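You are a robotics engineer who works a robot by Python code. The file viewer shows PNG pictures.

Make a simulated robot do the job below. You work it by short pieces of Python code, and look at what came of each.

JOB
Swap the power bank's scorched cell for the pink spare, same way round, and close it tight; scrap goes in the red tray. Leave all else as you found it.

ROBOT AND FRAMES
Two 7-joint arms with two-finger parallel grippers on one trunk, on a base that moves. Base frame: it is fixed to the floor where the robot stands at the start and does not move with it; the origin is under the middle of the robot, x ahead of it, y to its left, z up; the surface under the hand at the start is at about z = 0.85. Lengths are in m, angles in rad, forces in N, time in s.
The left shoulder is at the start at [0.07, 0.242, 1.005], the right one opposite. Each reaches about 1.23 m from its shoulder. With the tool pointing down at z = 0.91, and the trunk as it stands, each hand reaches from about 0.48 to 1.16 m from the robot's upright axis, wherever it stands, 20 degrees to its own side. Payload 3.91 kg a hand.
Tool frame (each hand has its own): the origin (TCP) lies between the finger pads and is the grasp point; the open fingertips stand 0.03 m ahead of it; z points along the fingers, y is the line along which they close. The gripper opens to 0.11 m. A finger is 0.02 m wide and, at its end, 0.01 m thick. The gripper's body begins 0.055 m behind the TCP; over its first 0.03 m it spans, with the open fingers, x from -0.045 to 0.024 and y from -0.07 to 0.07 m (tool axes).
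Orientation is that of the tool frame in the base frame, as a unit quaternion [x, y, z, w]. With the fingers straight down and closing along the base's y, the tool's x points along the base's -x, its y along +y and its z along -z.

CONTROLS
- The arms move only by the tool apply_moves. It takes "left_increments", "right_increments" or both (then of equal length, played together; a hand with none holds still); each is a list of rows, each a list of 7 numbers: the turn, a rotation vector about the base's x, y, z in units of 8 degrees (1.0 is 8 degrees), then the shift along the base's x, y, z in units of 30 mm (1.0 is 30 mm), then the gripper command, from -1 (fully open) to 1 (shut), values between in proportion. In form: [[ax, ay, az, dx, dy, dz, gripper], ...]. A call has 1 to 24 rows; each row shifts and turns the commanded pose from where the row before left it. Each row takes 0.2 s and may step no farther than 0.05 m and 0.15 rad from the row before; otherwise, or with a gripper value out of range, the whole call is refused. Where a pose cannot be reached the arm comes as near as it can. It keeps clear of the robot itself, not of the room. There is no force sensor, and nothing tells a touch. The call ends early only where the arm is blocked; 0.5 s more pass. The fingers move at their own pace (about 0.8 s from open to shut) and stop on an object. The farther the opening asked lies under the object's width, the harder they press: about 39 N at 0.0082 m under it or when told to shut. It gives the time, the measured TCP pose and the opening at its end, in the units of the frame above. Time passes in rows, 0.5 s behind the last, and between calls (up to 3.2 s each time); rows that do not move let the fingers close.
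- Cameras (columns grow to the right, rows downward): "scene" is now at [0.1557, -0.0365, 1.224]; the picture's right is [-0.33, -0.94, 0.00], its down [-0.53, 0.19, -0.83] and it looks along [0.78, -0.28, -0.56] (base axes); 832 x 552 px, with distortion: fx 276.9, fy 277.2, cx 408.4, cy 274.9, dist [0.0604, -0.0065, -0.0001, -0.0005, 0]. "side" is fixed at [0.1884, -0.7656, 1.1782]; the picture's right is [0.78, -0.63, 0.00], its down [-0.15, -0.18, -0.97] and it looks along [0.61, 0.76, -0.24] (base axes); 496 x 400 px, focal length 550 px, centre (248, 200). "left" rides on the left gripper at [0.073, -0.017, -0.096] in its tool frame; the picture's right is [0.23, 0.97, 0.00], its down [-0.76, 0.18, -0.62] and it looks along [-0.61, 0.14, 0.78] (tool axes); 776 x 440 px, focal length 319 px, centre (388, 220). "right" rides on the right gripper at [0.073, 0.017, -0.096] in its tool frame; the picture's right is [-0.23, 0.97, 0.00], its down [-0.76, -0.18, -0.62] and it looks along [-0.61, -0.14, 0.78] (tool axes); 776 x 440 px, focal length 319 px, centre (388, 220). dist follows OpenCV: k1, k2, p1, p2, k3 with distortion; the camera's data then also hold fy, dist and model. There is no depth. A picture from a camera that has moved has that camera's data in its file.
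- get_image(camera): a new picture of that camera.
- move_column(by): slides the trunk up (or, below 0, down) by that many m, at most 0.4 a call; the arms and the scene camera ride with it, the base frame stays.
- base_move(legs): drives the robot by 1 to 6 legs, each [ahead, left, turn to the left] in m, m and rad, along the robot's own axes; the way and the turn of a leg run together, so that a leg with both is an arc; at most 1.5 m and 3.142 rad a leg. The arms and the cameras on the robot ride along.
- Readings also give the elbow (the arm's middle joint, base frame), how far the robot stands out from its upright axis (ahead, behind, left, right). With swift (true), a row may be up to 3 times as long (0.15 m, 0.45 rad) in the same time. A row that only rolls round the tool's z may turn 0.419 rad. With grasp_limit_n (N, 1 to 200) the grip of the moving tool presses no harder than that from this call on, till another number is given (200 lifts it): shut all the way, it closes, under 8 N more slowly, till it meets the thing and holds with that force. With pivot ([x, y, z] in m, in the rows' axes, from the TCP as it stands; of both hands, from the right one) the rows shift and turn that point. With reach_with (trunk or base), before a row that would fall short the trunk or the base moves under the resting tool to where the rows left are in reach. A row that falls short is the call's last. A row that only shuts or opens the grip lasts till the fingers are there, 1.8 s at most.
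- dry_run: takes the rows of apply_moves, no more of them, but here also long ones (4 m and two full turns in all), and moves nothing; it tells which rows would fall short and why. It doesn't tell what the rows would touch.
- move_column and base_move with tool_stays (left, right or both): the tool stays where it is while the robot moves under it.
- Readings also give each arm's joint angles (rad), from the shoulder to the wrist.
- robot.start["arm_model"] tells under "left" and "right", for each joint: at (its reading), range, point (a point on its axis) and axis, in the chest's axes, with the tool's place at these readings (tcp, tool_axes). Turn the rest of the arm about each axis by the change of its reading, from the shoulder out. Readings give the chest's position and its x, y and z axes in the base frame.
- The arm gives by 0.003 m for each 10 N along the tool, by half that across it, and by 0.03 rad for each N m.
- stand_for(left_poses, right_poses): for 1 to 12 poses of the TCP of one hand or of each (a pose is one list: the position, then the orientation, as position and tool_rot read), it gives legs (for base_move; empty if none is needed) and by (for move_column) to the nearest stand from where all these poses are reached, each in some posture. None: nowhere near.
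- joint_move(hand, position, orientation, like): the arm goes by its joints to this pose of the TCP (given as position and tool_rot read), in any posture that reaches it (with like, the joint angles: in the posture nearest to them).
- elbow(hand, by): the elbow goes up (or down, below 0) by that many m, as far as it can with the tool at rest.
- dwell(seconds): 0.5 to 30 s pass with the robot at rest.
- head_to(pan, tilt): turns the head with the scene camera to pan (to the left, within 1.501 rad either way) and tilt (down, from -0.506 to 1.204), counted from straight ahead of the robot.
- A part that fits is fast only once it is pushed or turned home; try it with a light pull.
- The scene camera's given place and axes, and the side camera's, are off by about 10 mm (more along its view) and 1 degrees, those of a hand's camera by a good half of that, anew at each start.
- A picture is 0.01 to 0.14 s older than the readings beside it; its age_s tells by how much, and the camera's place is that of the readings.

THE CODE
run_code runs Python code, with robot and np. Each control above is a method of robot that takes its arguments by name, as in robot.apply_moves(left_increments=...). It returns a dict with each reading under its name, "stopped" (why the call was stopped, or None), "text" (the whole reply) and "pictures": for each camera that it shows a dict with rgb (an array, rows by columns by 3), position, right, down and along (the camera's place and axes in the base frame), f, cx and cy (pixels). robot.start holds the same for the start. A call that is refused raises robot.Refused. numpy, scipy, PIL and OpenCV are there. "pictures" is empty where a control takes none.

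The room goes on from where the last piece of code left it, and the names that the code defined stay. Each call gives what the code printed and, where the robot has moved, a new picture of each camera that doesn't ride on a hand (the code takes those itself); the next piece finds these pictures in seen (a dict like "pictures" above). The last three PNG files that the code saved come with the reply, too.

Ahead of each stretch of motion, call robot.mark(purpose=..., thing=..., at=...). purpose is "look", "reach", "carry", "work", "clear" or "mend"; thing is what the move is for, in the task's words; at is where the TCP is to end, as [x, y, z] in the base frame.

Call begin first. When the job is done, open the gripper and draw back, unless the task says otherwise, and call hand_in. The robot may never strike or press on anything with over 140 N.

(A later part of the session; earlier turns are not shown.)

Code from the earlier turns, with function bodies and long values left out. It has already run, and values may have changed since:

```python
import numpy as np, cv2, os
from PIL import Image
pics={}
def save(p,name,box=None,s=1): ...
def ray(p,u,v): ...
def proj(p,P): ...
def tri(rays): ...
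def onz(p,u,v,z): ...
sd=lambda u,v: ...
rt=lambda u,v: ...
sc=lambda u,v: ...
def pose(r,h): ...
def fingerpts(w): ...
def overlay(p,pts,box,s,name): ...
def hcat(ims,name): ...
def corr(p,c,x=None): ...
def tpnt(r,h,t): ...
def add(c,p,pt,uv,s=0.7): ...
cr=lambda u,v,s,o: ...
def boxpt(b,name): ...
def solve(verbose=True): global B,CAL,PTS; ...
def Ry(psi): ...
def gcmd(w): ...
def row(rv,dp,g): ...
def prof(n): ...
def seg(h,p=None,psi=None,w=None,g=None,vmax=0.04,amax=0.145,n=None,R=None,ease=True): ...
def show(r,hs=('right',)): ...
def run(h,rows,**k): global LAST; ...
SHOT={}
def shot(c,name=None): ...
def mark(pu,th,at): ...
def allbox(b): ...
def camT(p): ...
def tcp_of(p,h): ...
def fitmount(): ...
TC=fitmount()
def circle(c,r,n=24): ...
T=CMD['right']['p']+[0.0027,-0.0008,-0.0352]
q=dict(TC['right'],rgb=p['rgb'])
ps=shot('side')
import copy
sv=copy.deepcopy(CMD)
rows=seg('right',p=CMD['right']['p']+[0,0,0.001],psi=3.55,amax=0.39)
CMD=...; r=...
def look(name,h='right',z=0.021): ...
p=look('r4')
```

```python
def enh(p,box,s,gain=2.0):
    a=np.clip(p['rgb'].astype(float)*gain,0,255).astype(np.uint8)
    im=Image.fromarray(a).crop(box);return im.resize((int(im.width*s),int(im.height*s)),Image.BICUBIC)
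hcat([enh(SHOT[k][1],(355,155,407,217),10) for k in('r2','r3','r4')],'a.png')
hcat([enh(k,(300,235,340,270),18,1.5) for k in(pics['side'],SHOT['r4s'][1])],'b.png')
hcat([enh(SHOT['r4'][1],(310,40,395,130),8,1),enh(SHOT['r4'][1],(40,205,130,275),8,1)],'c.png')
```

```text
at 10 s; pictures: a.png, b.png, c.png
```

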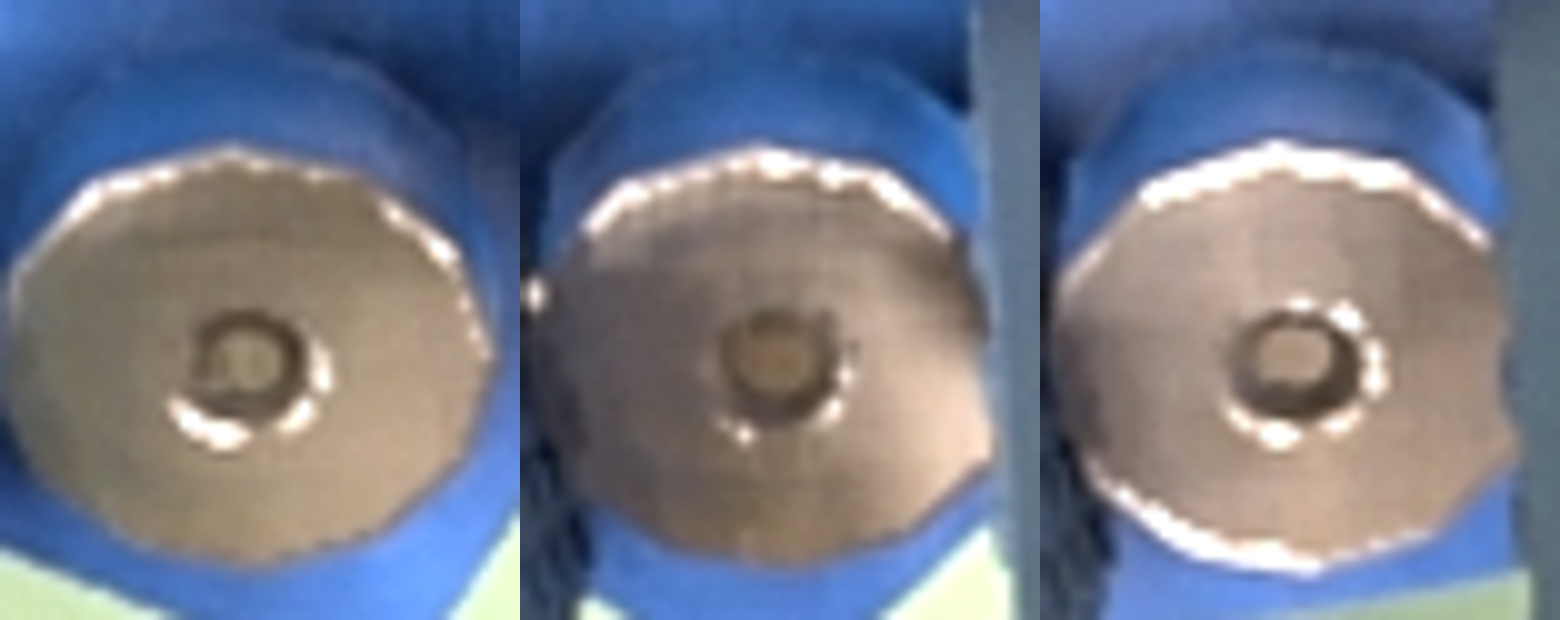

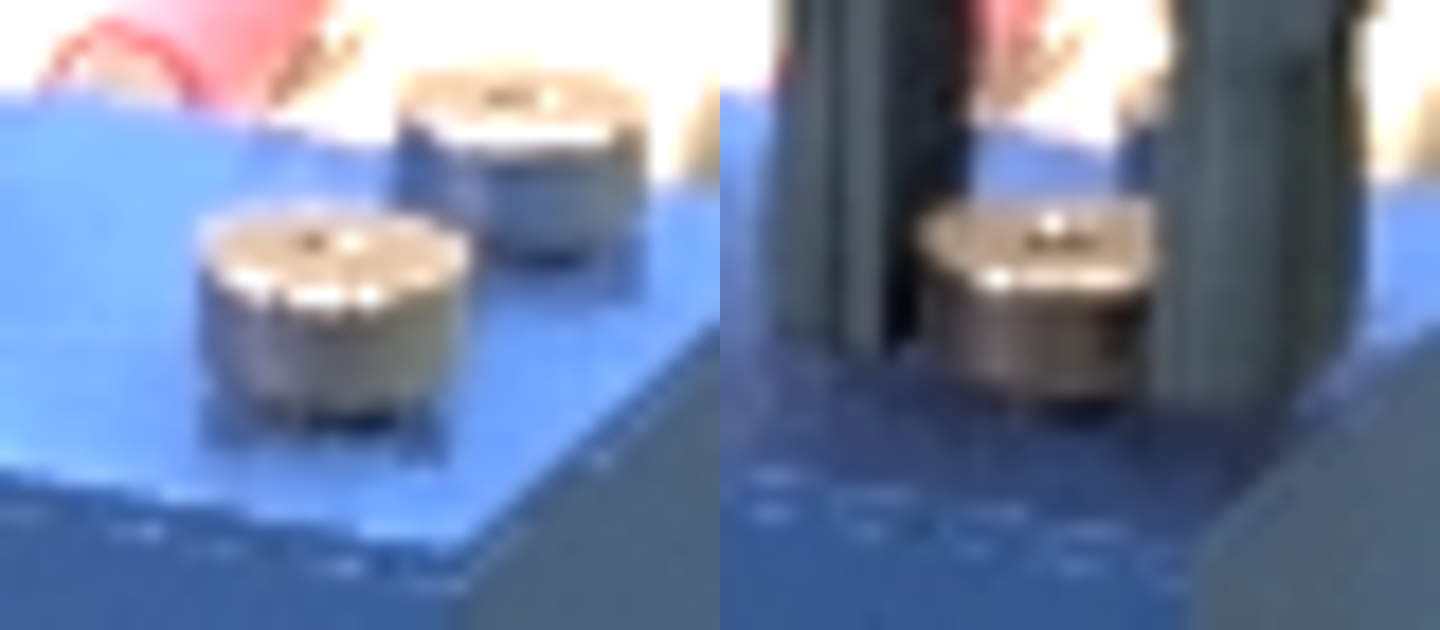

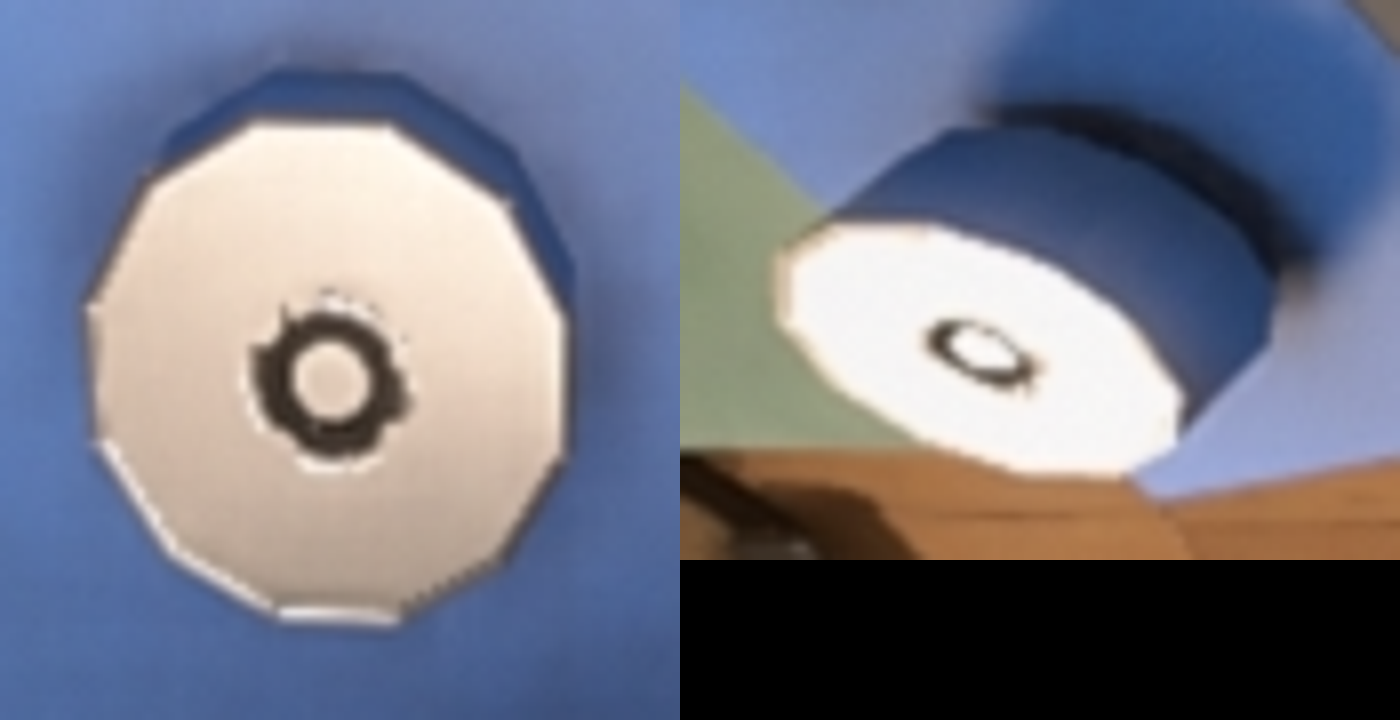

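```python
T=CMD['right']['p']+[0,0,0.003]
mark('work','light pull on the near right thumb nut',T)
r=run('right',seg('right',T,n=2))
p=look('r5')
hcat([enh(SHOT[k][1],(355,155,407,217),10) for k in('r4','r5')],'b.png')
hcat([enh(k,(295,235,355,315),10,1.5) for k in(SHOT['r4s'][1],SHOT['r5s'][1])],'c.png')
```

```text
t 10.9 stopped None
right [ 0.7078 -0.2751  0.9519] err mm [-2.2042  1.4454 -1.9   ] rot err [-0.0009 -0.0038  0.0044] w 0.0194 q [-0.881, 2.257, 0.979, 1.955, 1.937, -1.395, -2.642]
at 11 s; pictures: scene, side, a.png, b.png, c.png
```

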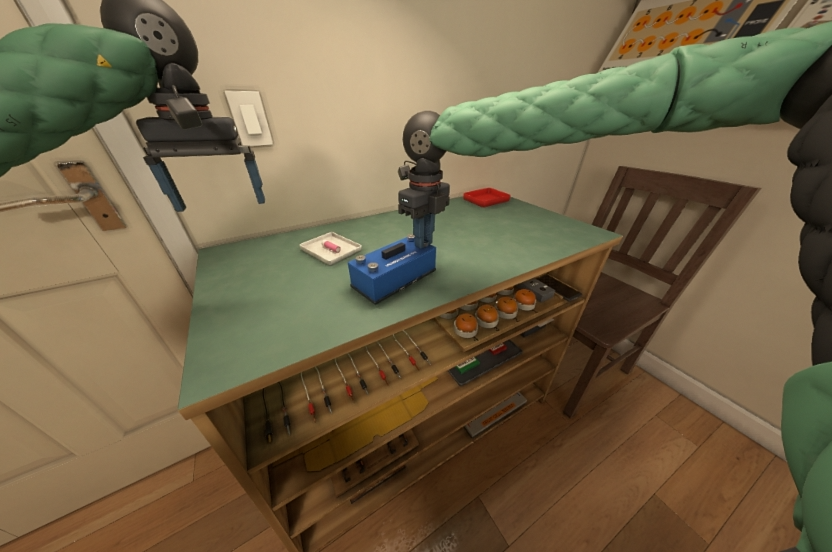

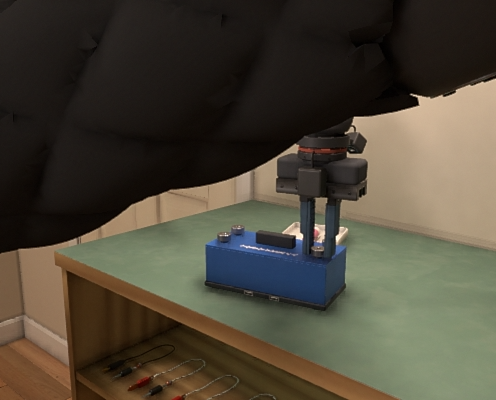

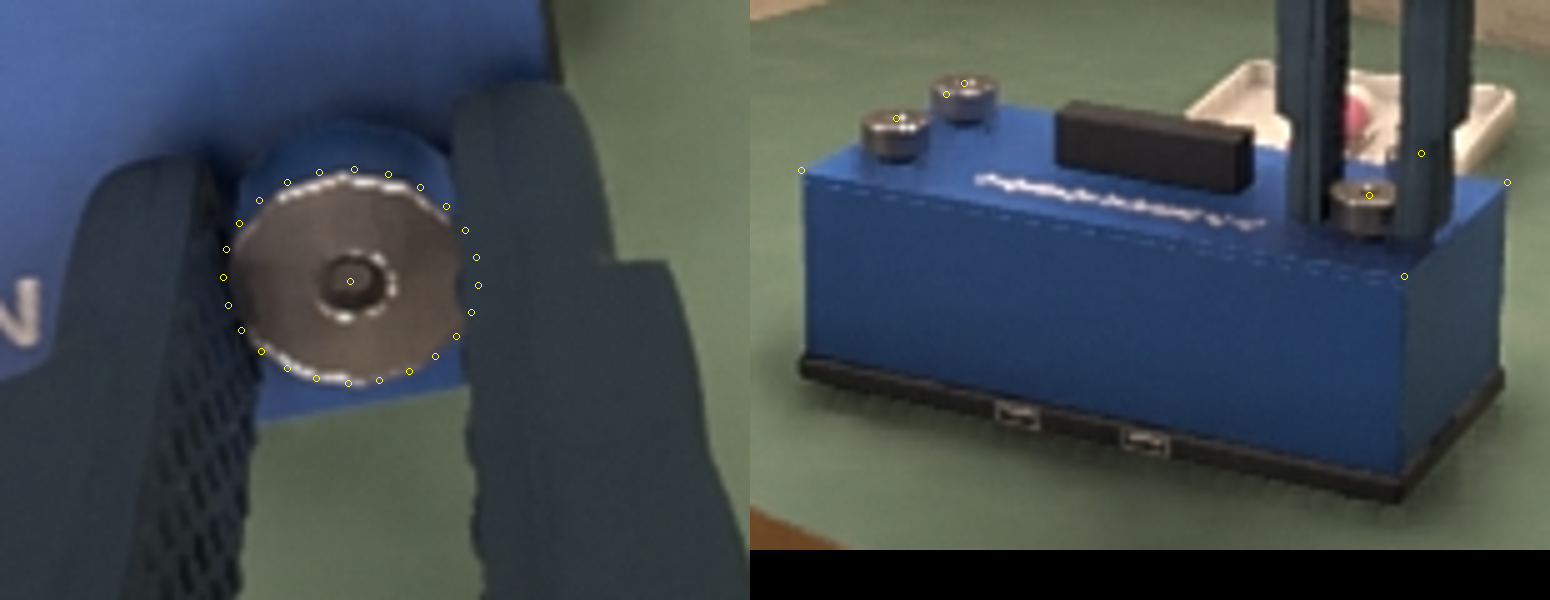

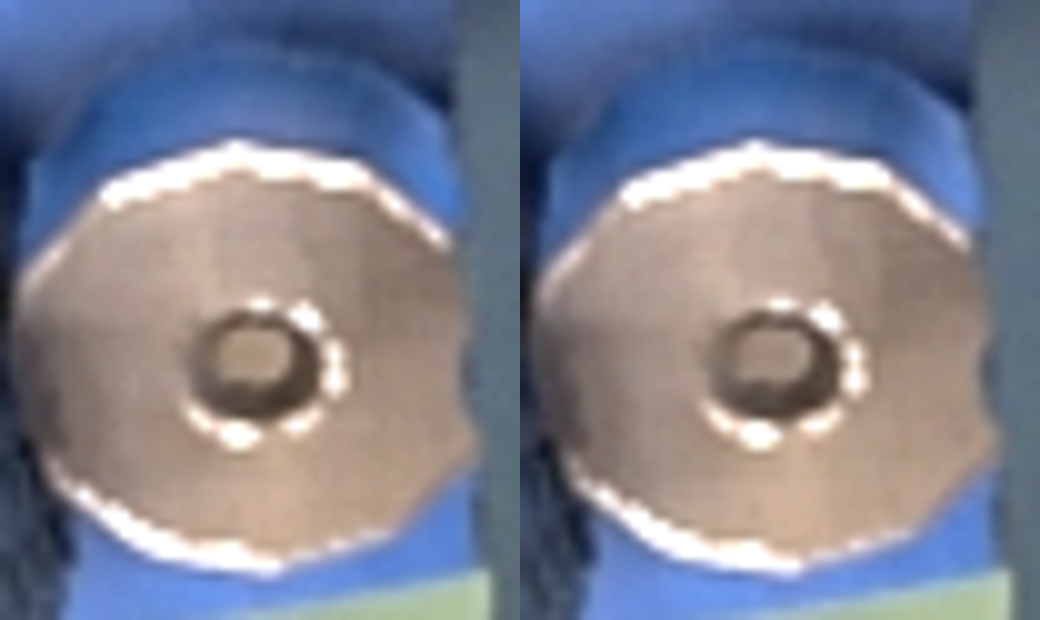

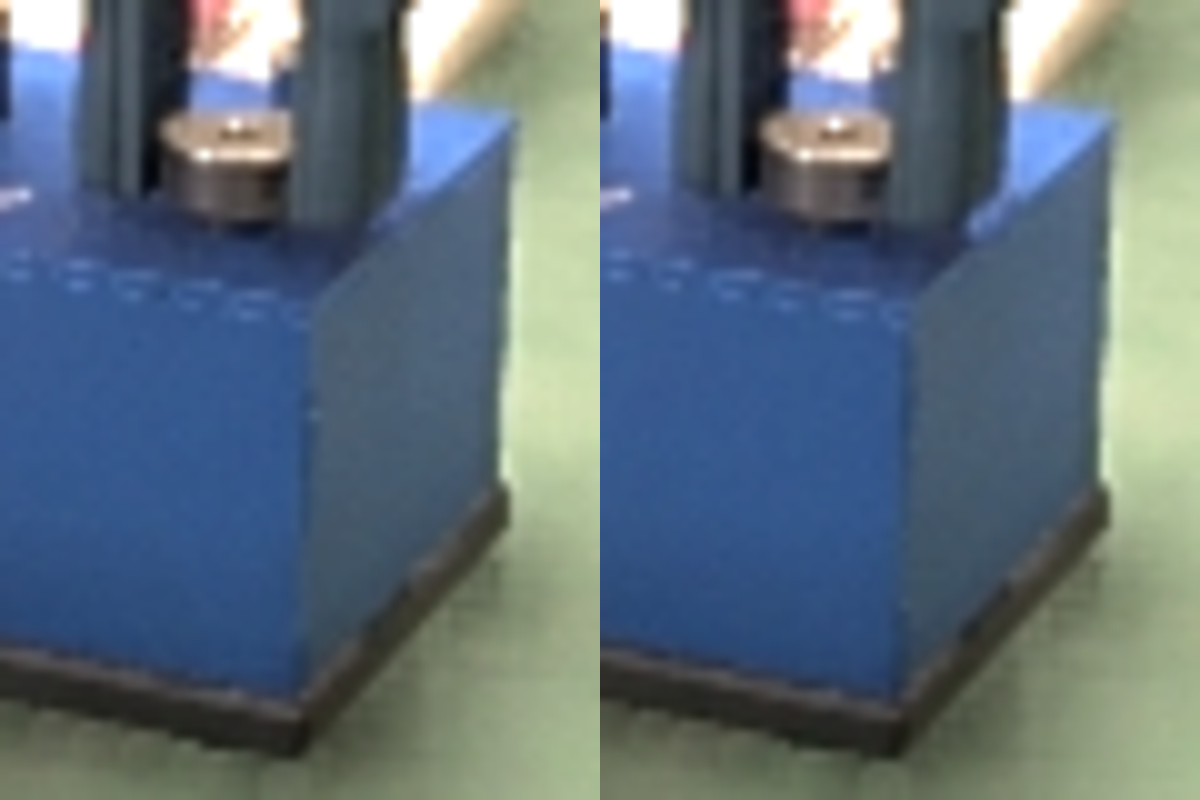

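```python
def stroke_off(h,base,z0,psi0,psi1,lift=0.0032,first=False):
    rows=[]
    if not first:
        rows+=seg(h,p=[*base,z0],w=0.029,n=2)
        rows+=seg(h,psi=psi0,amax=0.41)
    rows+=seg(h,w=0.008,n=1)
    r=run(h,rows)
    if r['stopped']: return r
    z_a=r[h+'_position'][2]
    r=run(h,seg(h,p=[*base,z0+lift],psi=psi1,amax=0.41))
    print('rise mm',(r[h+'_position'][2]-z_a)*1000)
    print([l for l in r['text'].split('\n') if 'allow' in l or 'elbow' in l])
    return r
base=CMD['right']['p'][:2].copy()
mark('work','unscrew the near right thumb nut',[*base,0.953])
r=stroke_off('right',base,0.9505,-2.05,3.6)
p=look('r6')
hcat([enh(SHOT[k][1],(355,155,407,217),10) for k in('r5','r6')],'b.png')
```

```text
t 15.2 stopped None
right [ 0.7077 -0.2753  0.9524] err mm [-2.3042  1.2454  1.9   ] rot err [ 0.0034  0.0036 -0.0022] w 0.0188 q [-0.56, 2.52, 0.485, 1.953, 2.241, -1.063, 2.761]
t 18.7 stopped None
right [ 0.7095 -0.2757  0.9526] err mm [-0.5042  0.8454 -1.1   ] rot err [ 0.0012 -0.0033  0.0039] w 0.0184 q [-0.925, 2.239, 1.04, 1.951, 1.918, -1.429, -2.683]
rise mm 0.19999999999997797
['left_elbow: [0.5434, 0.4982, 1.0518]', 'right_elbow: [0.3704, -0.648, 1.2065]', "right joints allow a turn about the tool's z of: [5.934, -0.349]"]
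at 19 s; pictures: scene, side, a.png, b.png
```

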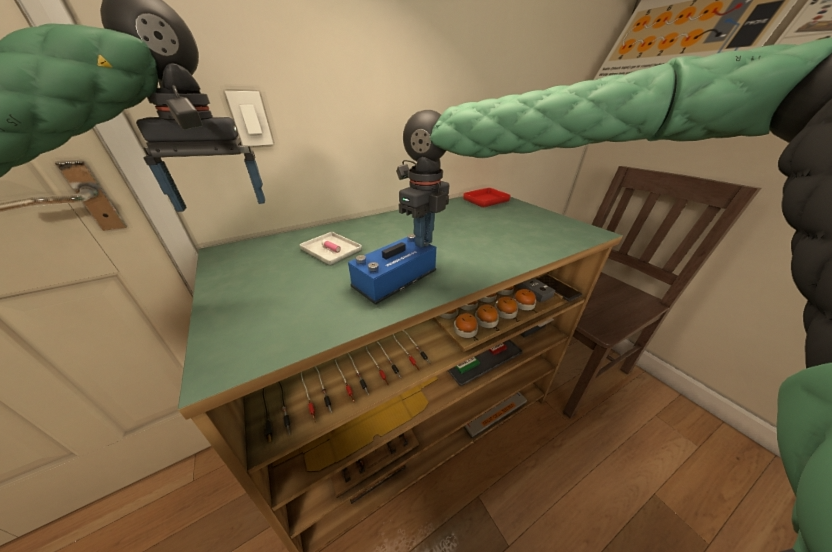

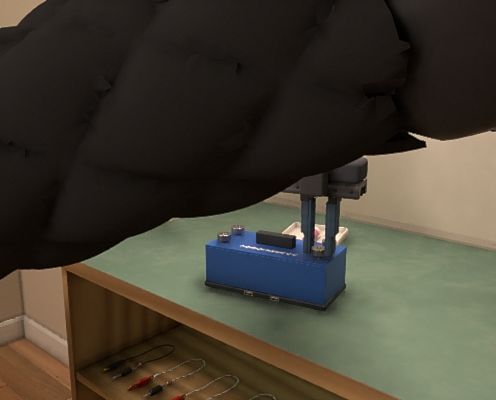

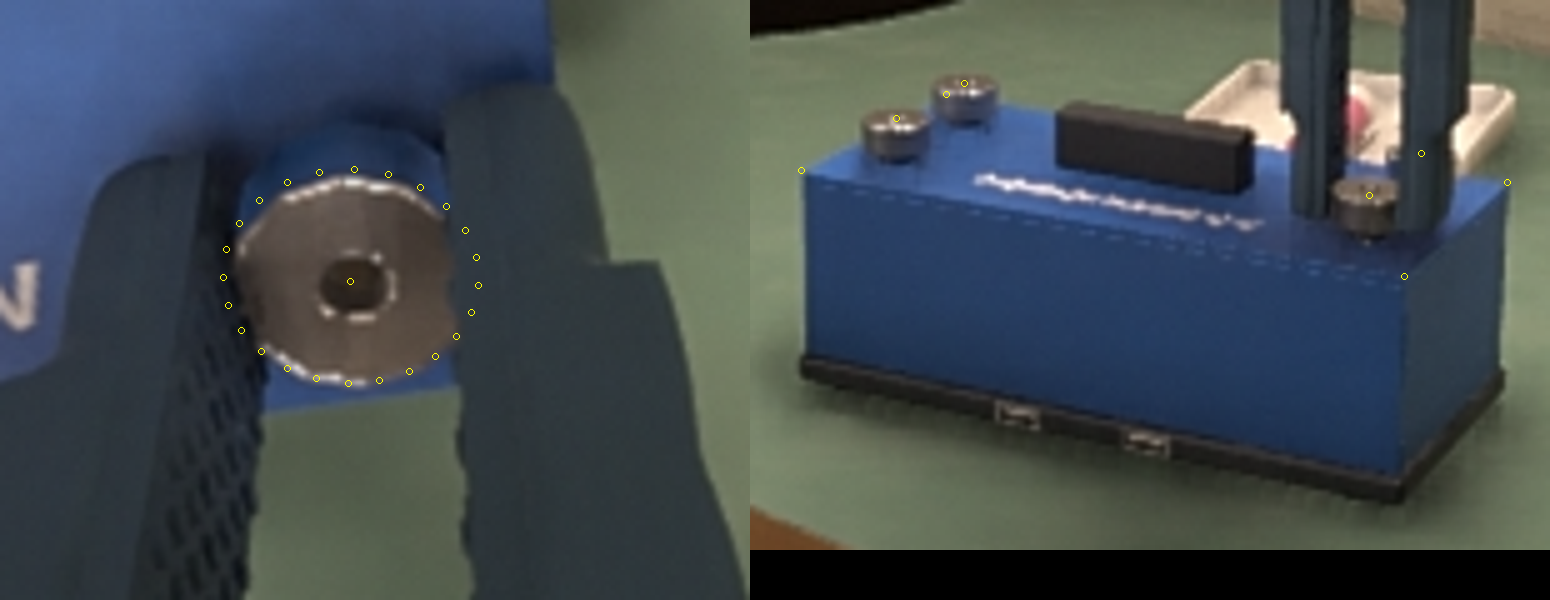

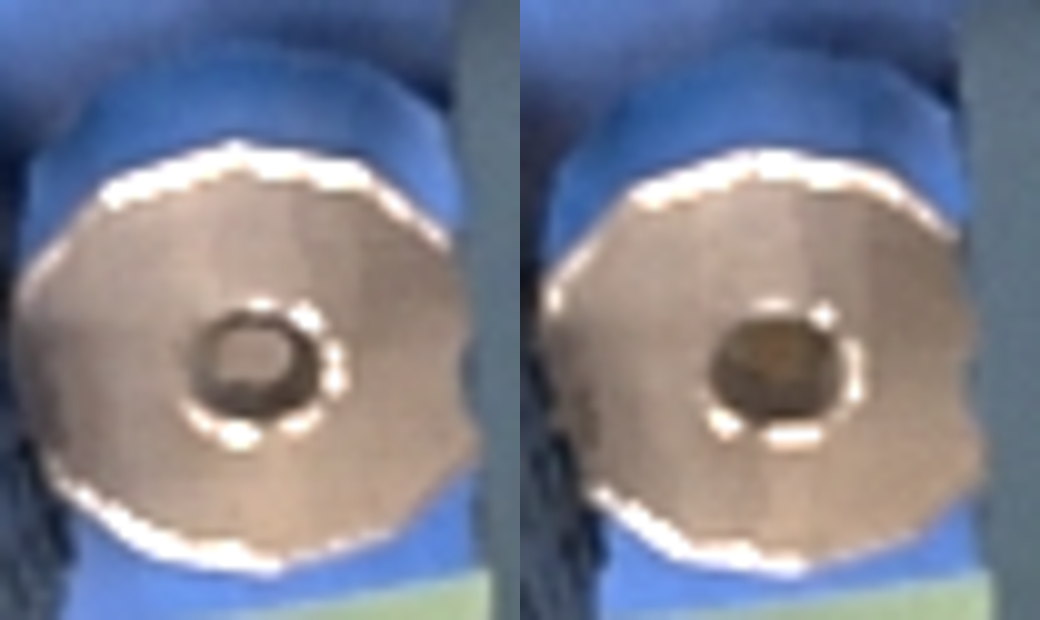

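```python
mark('work','unscrew the near right thumb nut',[*base,0.954])
r=stroke_off('right',base,0.9510,-2.1,3.6)
p=look('r7')
hcat([enh(SHOT[k][1],(355,155,407,217),10) for k in('r6','r7')],'b.png')
hcat([enh(k,(300,235,340,270),13,1.5) for k in(pics['side'],SHOT['r6s'][1],SHOT['r7s'][1])],'c.png')
```

```text
t 22.9 stopped None
right [ 0.7083 -0.2755  0.9522] err mm [-1.7042  1.0454  1.2   ] rot err [ 0.0037 -0.001  -0.0033] w 0.0197 q [-0.555, 2.524, 0.48, 1.955, 2.243, -1.058, 2.812]
t 26.4 stopped None
right [ 0.7095 -0.2749  0.9527] err mm [-0.5042  1.6454 -1.5   ] rot err [-0.0012 -0.0018 -0.0005] w 0.0185 q [-0.977, 2.222, 1.108, 1.953, 1.892, -1.468, -2.665]
rise mm 0.49999999999994493
['left_elbow: [0.5453, 0.5068, 1.0545]', 'right_elbow: [0.3737, -0.6514, 1.1881]', "right joints allow a turn about the tool's z of: [5.934, -0.349]"]
at 26 s; pictures: scene, side, a.png, b.png, c.png
```

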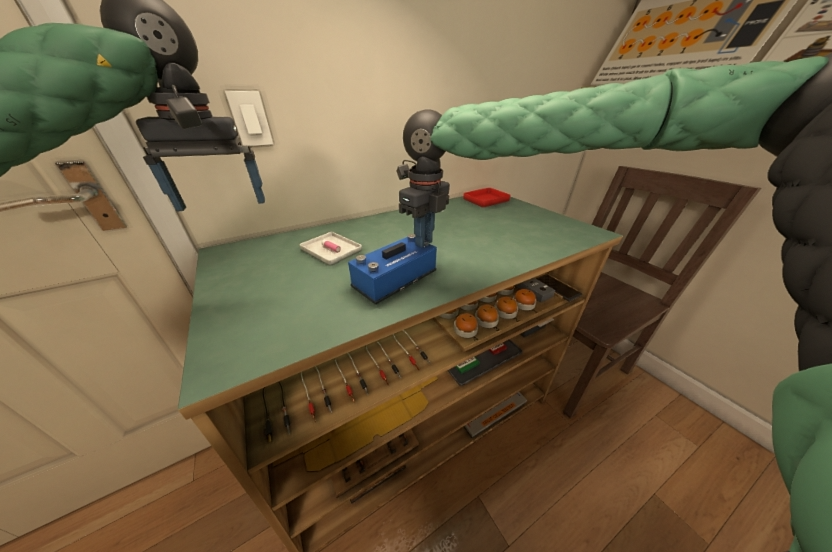

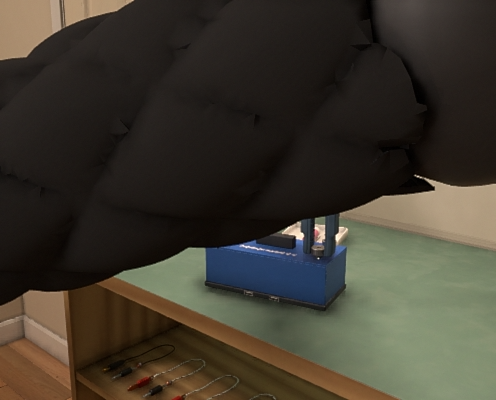

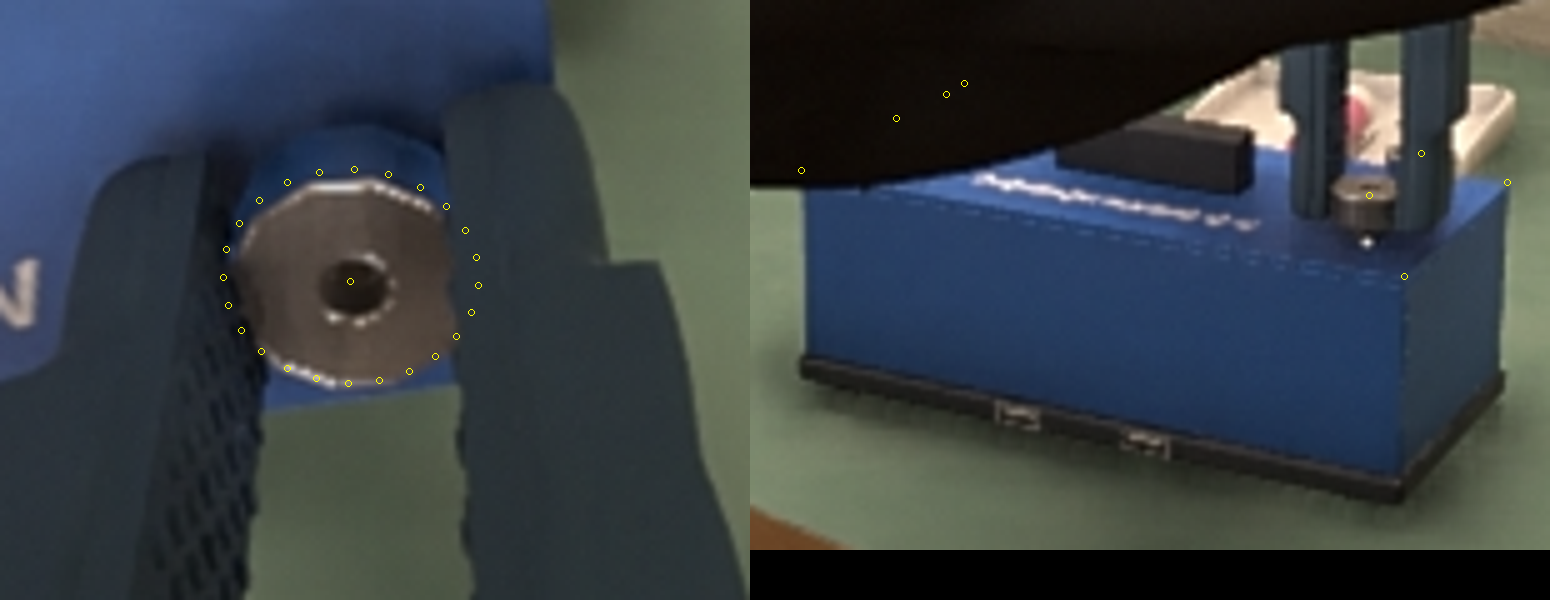

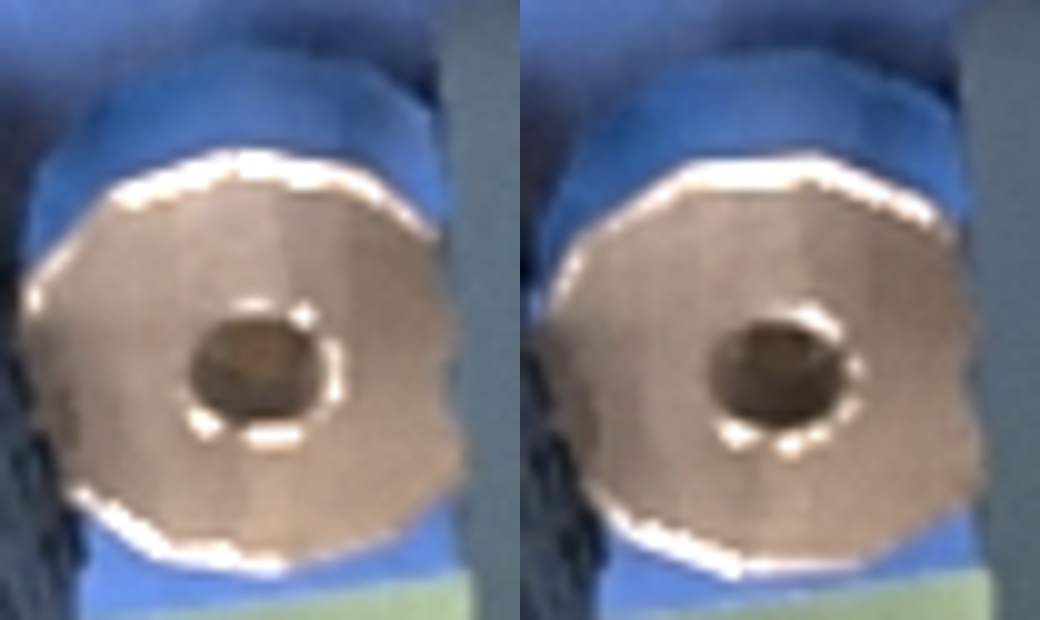

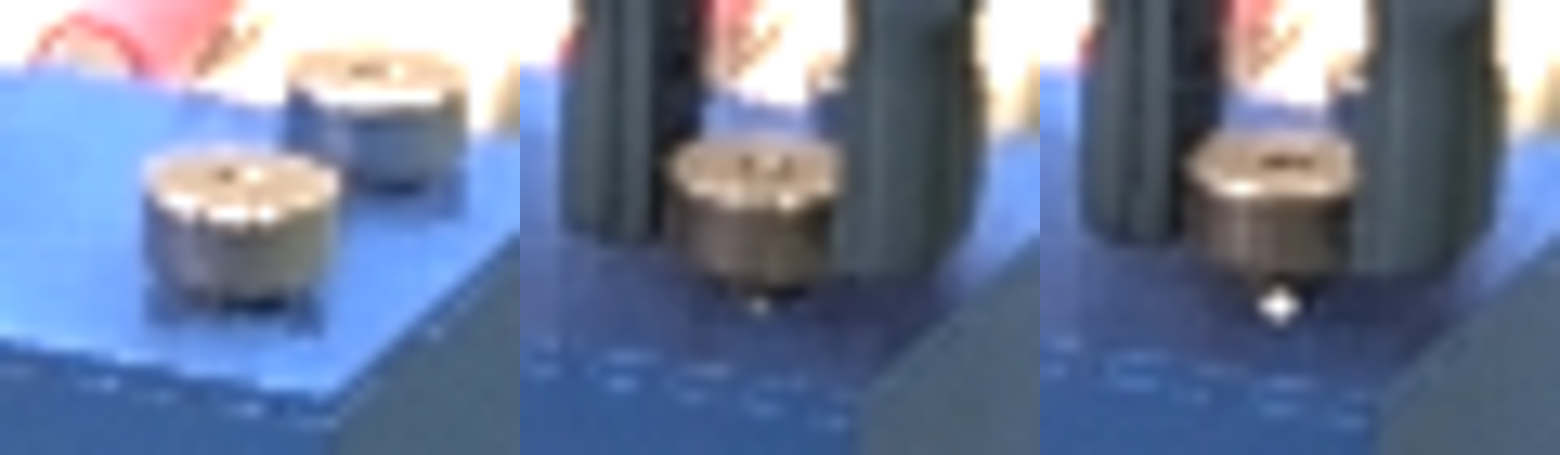

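```python
z0=0.9517
for k in range(2):
    mark('work','unscrew the near right thumb nut',[*base,z0+0.003])
    r=stroke_off('right',base,z0,-2.1,3.55)
    err=r['right_position'][2]-CMD['right']['p'][2]
    z0+=0.00065
    if r['stopped'] or err>-0.0003: break
p=look('r8')
hcat([enh(SHOT[k][1],(355,155,407,217),10) for k in('r7','r8')],'b.png')
hcat([enh(k,(300,235,340,270),13,1.5) for k in(pics['side'],SHOT['r7s'][1],SHOT['r8s'][1])],'c.png')
```

```text
t 31.0 stopped None
right [ 0.7089 -0.2744  0.9528] err mm [-1.1042  2.1454  1.1   ] rot err [ 0.002  -0.002  -0.0043] w 0.0195 q [-0.557, 2.524, 0.482, 1.953, 2.243, -1.059, 2.808]
t 34.5 stopped None
right [ 0.7092 -0.2747  0.9546] err mm [-0.8042  1.8454 -0.3   ] rot err [-0.0021  0.0021  0.0025] w 0.0184 q [-0.923, 2.241, 1.04, 1.948, 1.923, -1.436, -2.634]
rise mm 1.8000000000000238
['left_elbow: [0.5434, 0.5042, 1.0529]', 'right_elbow: [0.3705, -0.6439, 1.2064]', "right joints allow a turn about the tool's z of: [5.76, -0.349]"]
at 34 s; pictures: scene, side, a.png, b.png, c.png
```

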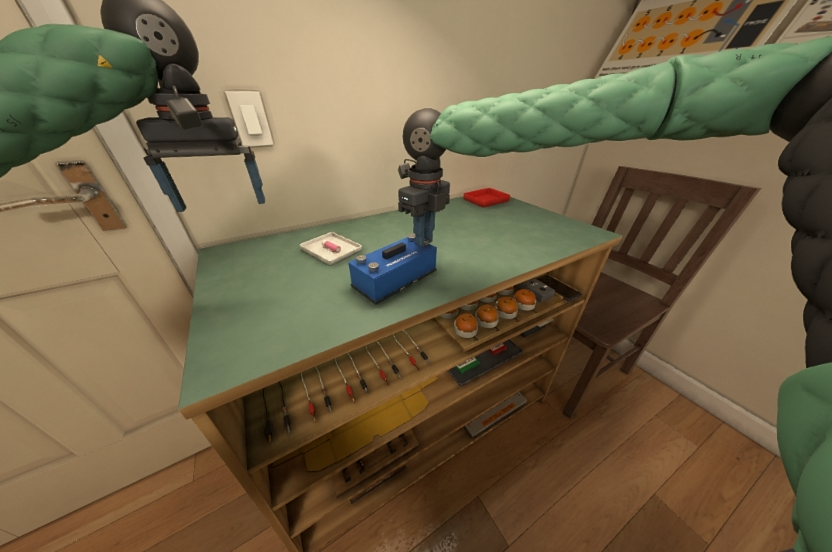

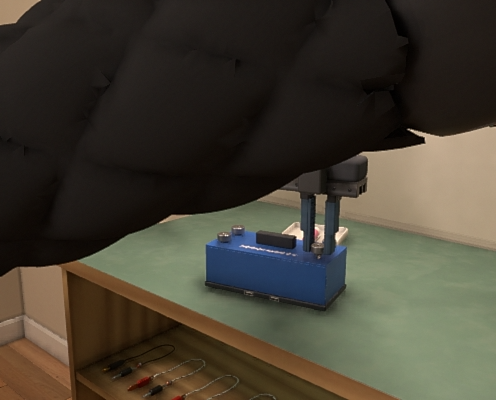

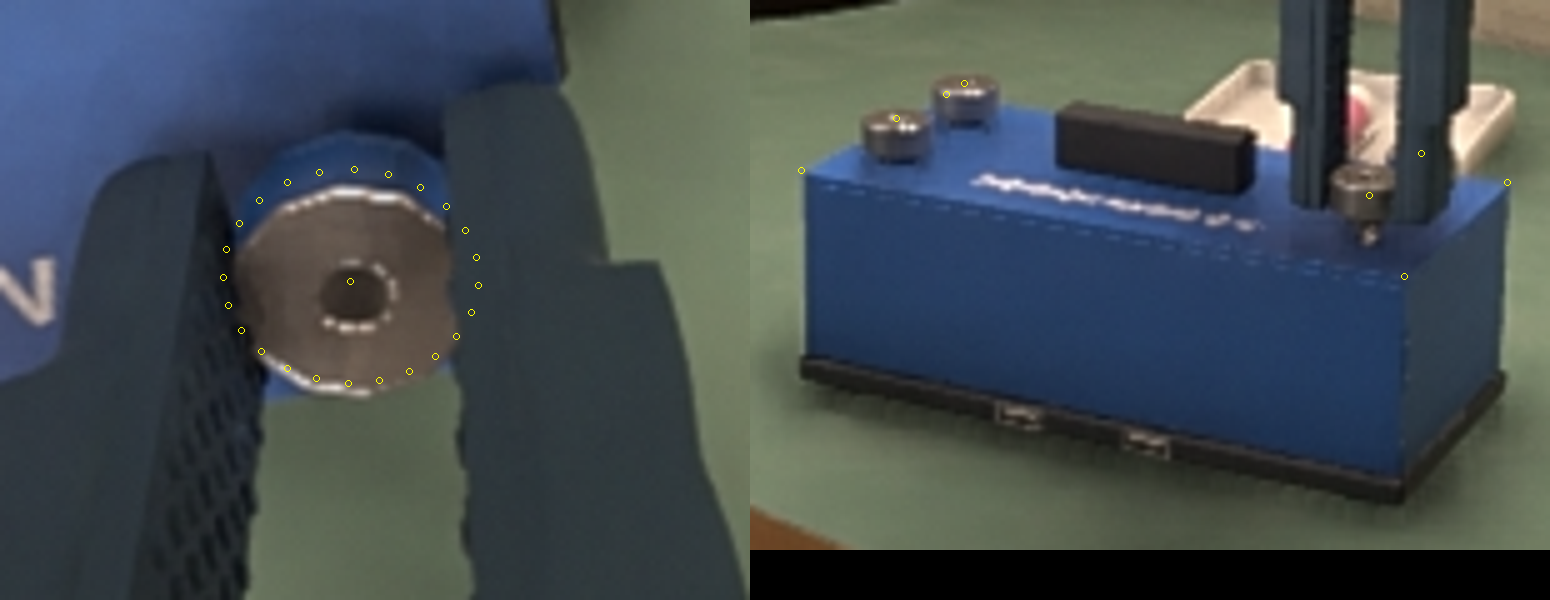

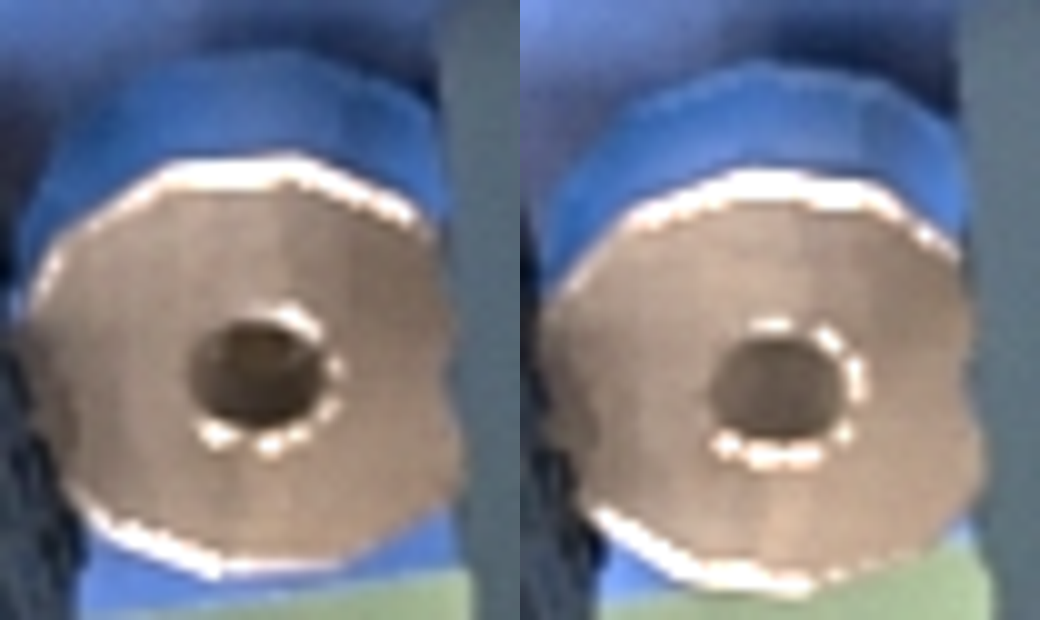

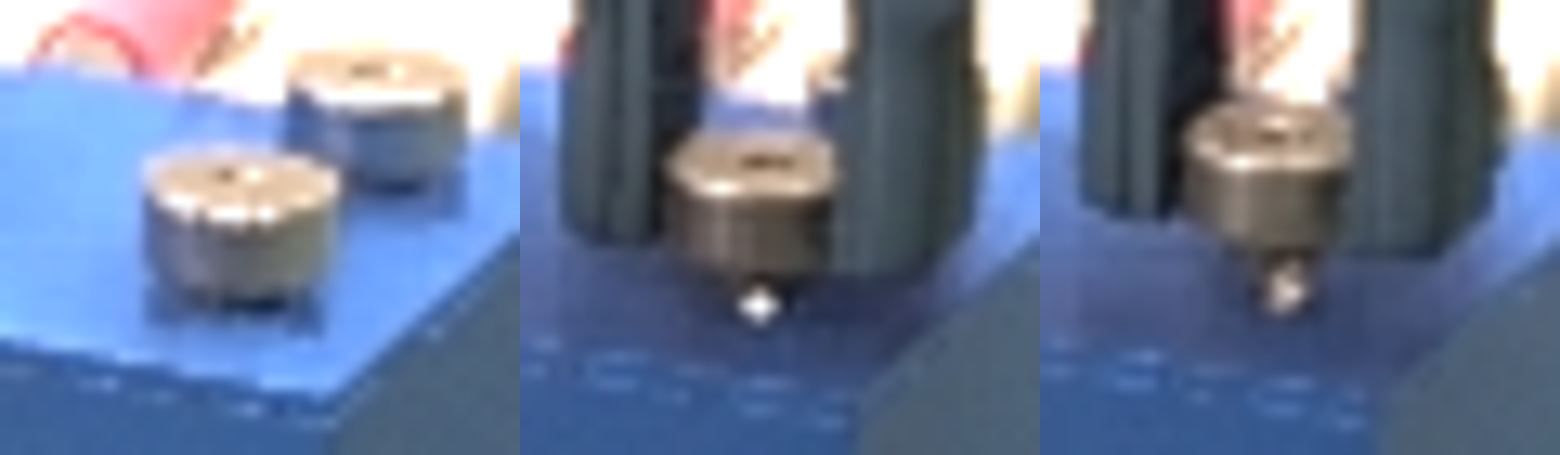

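```python
T=CMD['right']['p']+[0,0,0.022]
mark('carry','near right thumb nut, off its stud',T)
r=run('right',seg('right',T,n=4))
p=shot('right','r9');ps=shot('side','r9s');pc=shot('scene')
hcat([enh(ps,(295,215,345,270),13,1.5),enh(pc,(405,220,445,260),16,1.5)],'a.png')
overlay(corr(p,'right'),allbox(B),(0,0,776,440),2,'b.png')
hcat([enh(pics['side'],(40,235,80,275),10,1),enh(pics['scene'],(165,390,205,430),10,1),enh(pics['scene'],(180,230,220,270),10,1),enh(pics['left'],(435,260,475,300),10,1)],'c.png')
```

```text
t 35.6 stopped None
right [ 0.7086 -0.2748  0.9773] err mm [-1.4042  1.7454  0.4   ] rot err [ 0.001   0.0068 -0.0015] w 0.0184 q [-0.901, 2.246, 1.049, 1.934, 1.953, -1.461, -2.641]
at 36 s; pictures: scene, side, a.png, b.png, c.png
```

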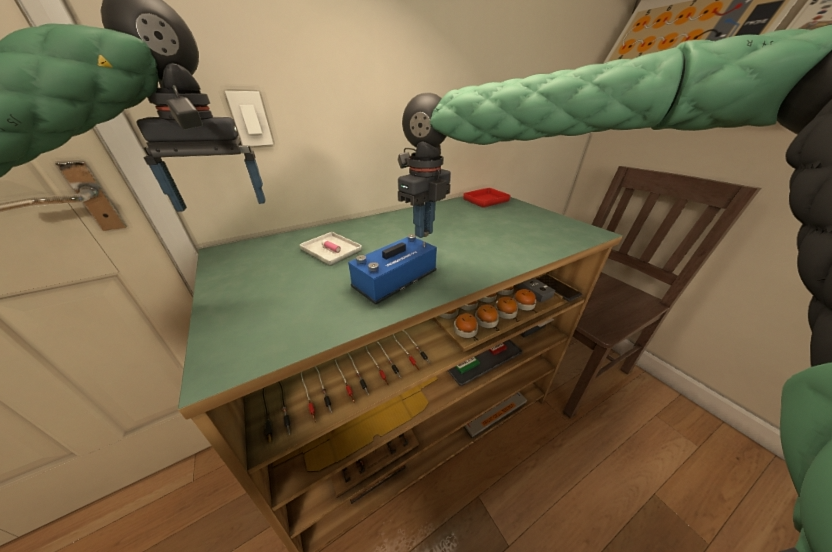

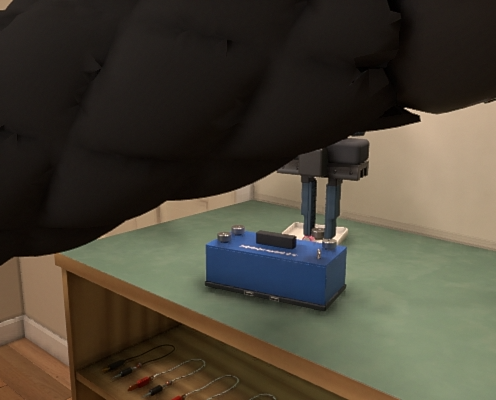

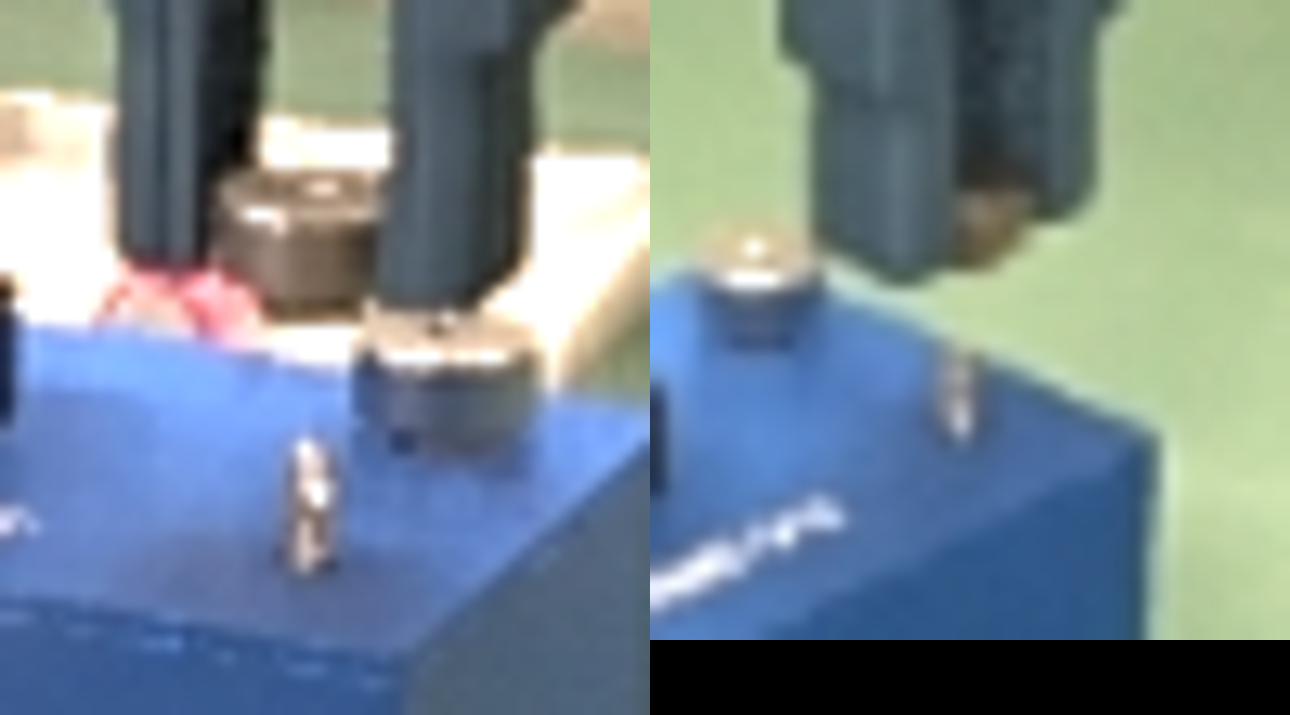

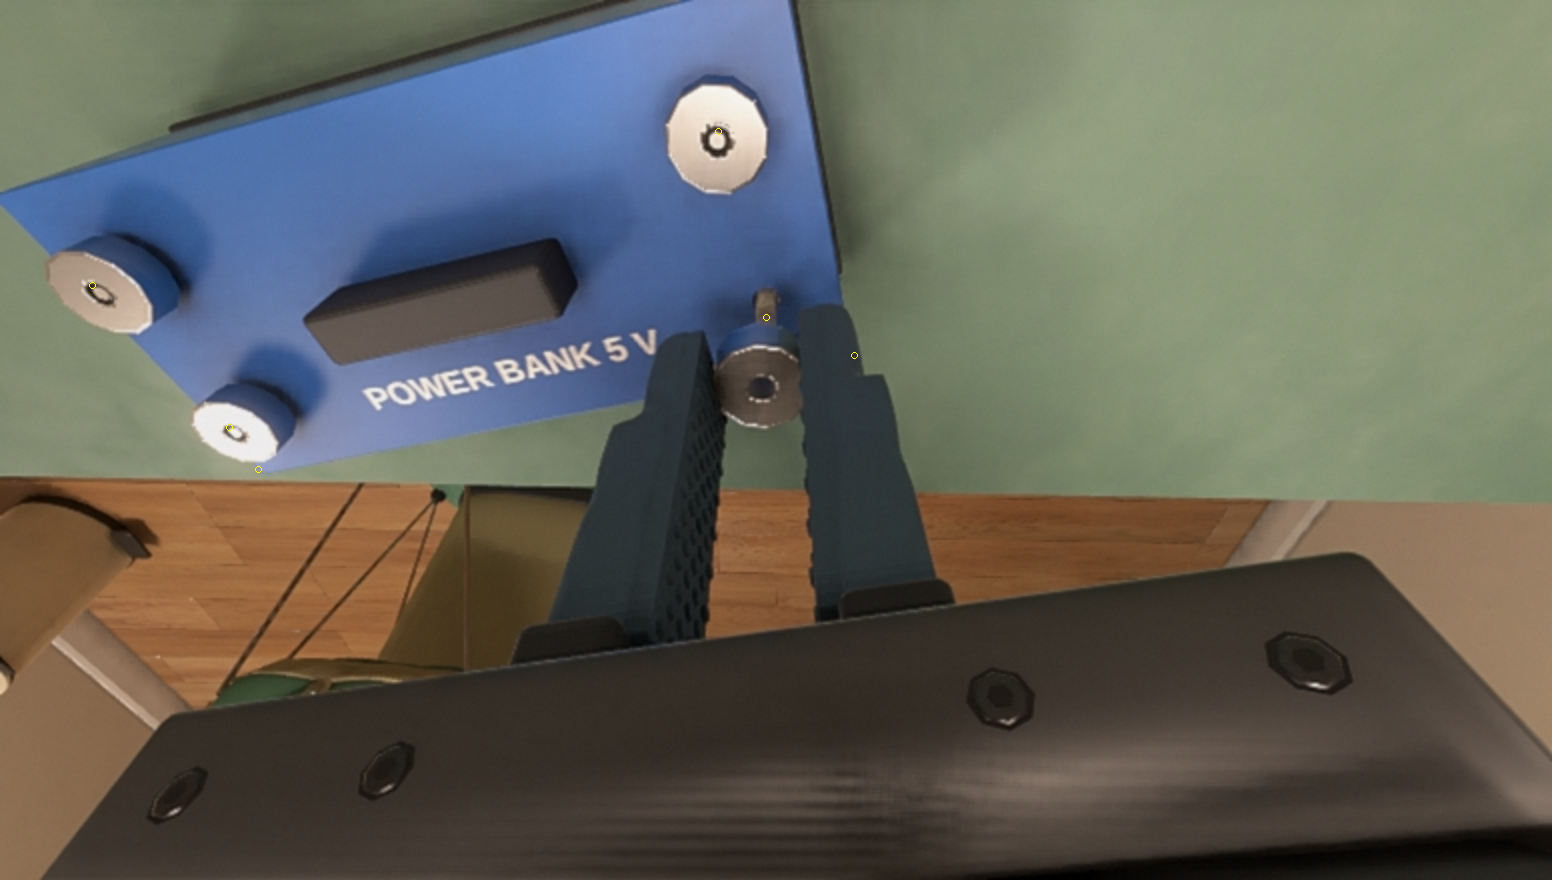

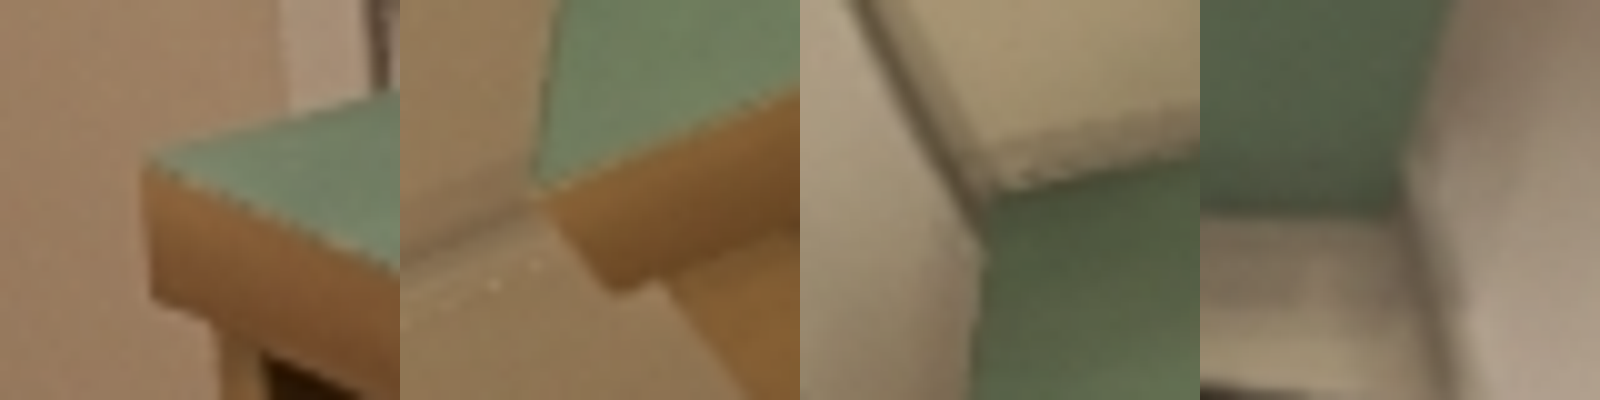

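```python
cS=lambda c:corr(pics[c],c)
print(tri([ray(cS('side'),*cr(138,158,10,(40,235))),ray(cS('scene'),*cr(130,194,10,(165,390)))]))
print(tri([ray(cS('left'),*cr(196,218,10,(435,260))),ray(cS('scene'),*cr(192,200,10,(180,230)))]))
print(B)
ex=np.array([np.cos(B[2]),np.sin(B[2]),0]);ey=np.array([-ex[1],ex[0],0]);C=np.array([B[0],B[1],0])
SPOT={'NR':C-0.028*ex-0.155*ey,'FR':C+0.028*ex-0.155*ey,'NL':C-0.028*ex+0.155*ey,'FL':C+0.028*ex+0.155*ey}
print(SPOT)
# nut top in the tool frame
for z in(0.019,0.020,0.021,0.022):print(onz(TC['right'],*cr(354,293,5,(310,135)),z))
```

```text
(array([0.5051, 0.1763, 0.8481]), [0.0002, 0.0002])
(array([1.0351, 0.2609, 0.8427]), [0.0005, 0.0005])
[ 0.6975 -0.2004  0.4061  0.8539  0.9169  0.9294  0.0927  0.0435  0.074
  0.0209  0.0943  0.0458  0.8589]
{'NR': array([ 0.733 , -0.3539,  0.    ]), 'FR': array([ 0.7844, -0.3317,  0.    ]), 'NL': array([ 0.6105, -0.0691,  0.    ]), 'FL': array([ 0.662, -0.047,  0.   ])}
[0.0001 0.0003 0.019 ]
[-0.0005  0.0001  0.02  ]
[-0.0012 -0.      0.021 ]
[-0.0018 -0.0002  0.022 ]
at 36 s; pictures: none, as the robot has not moved
```

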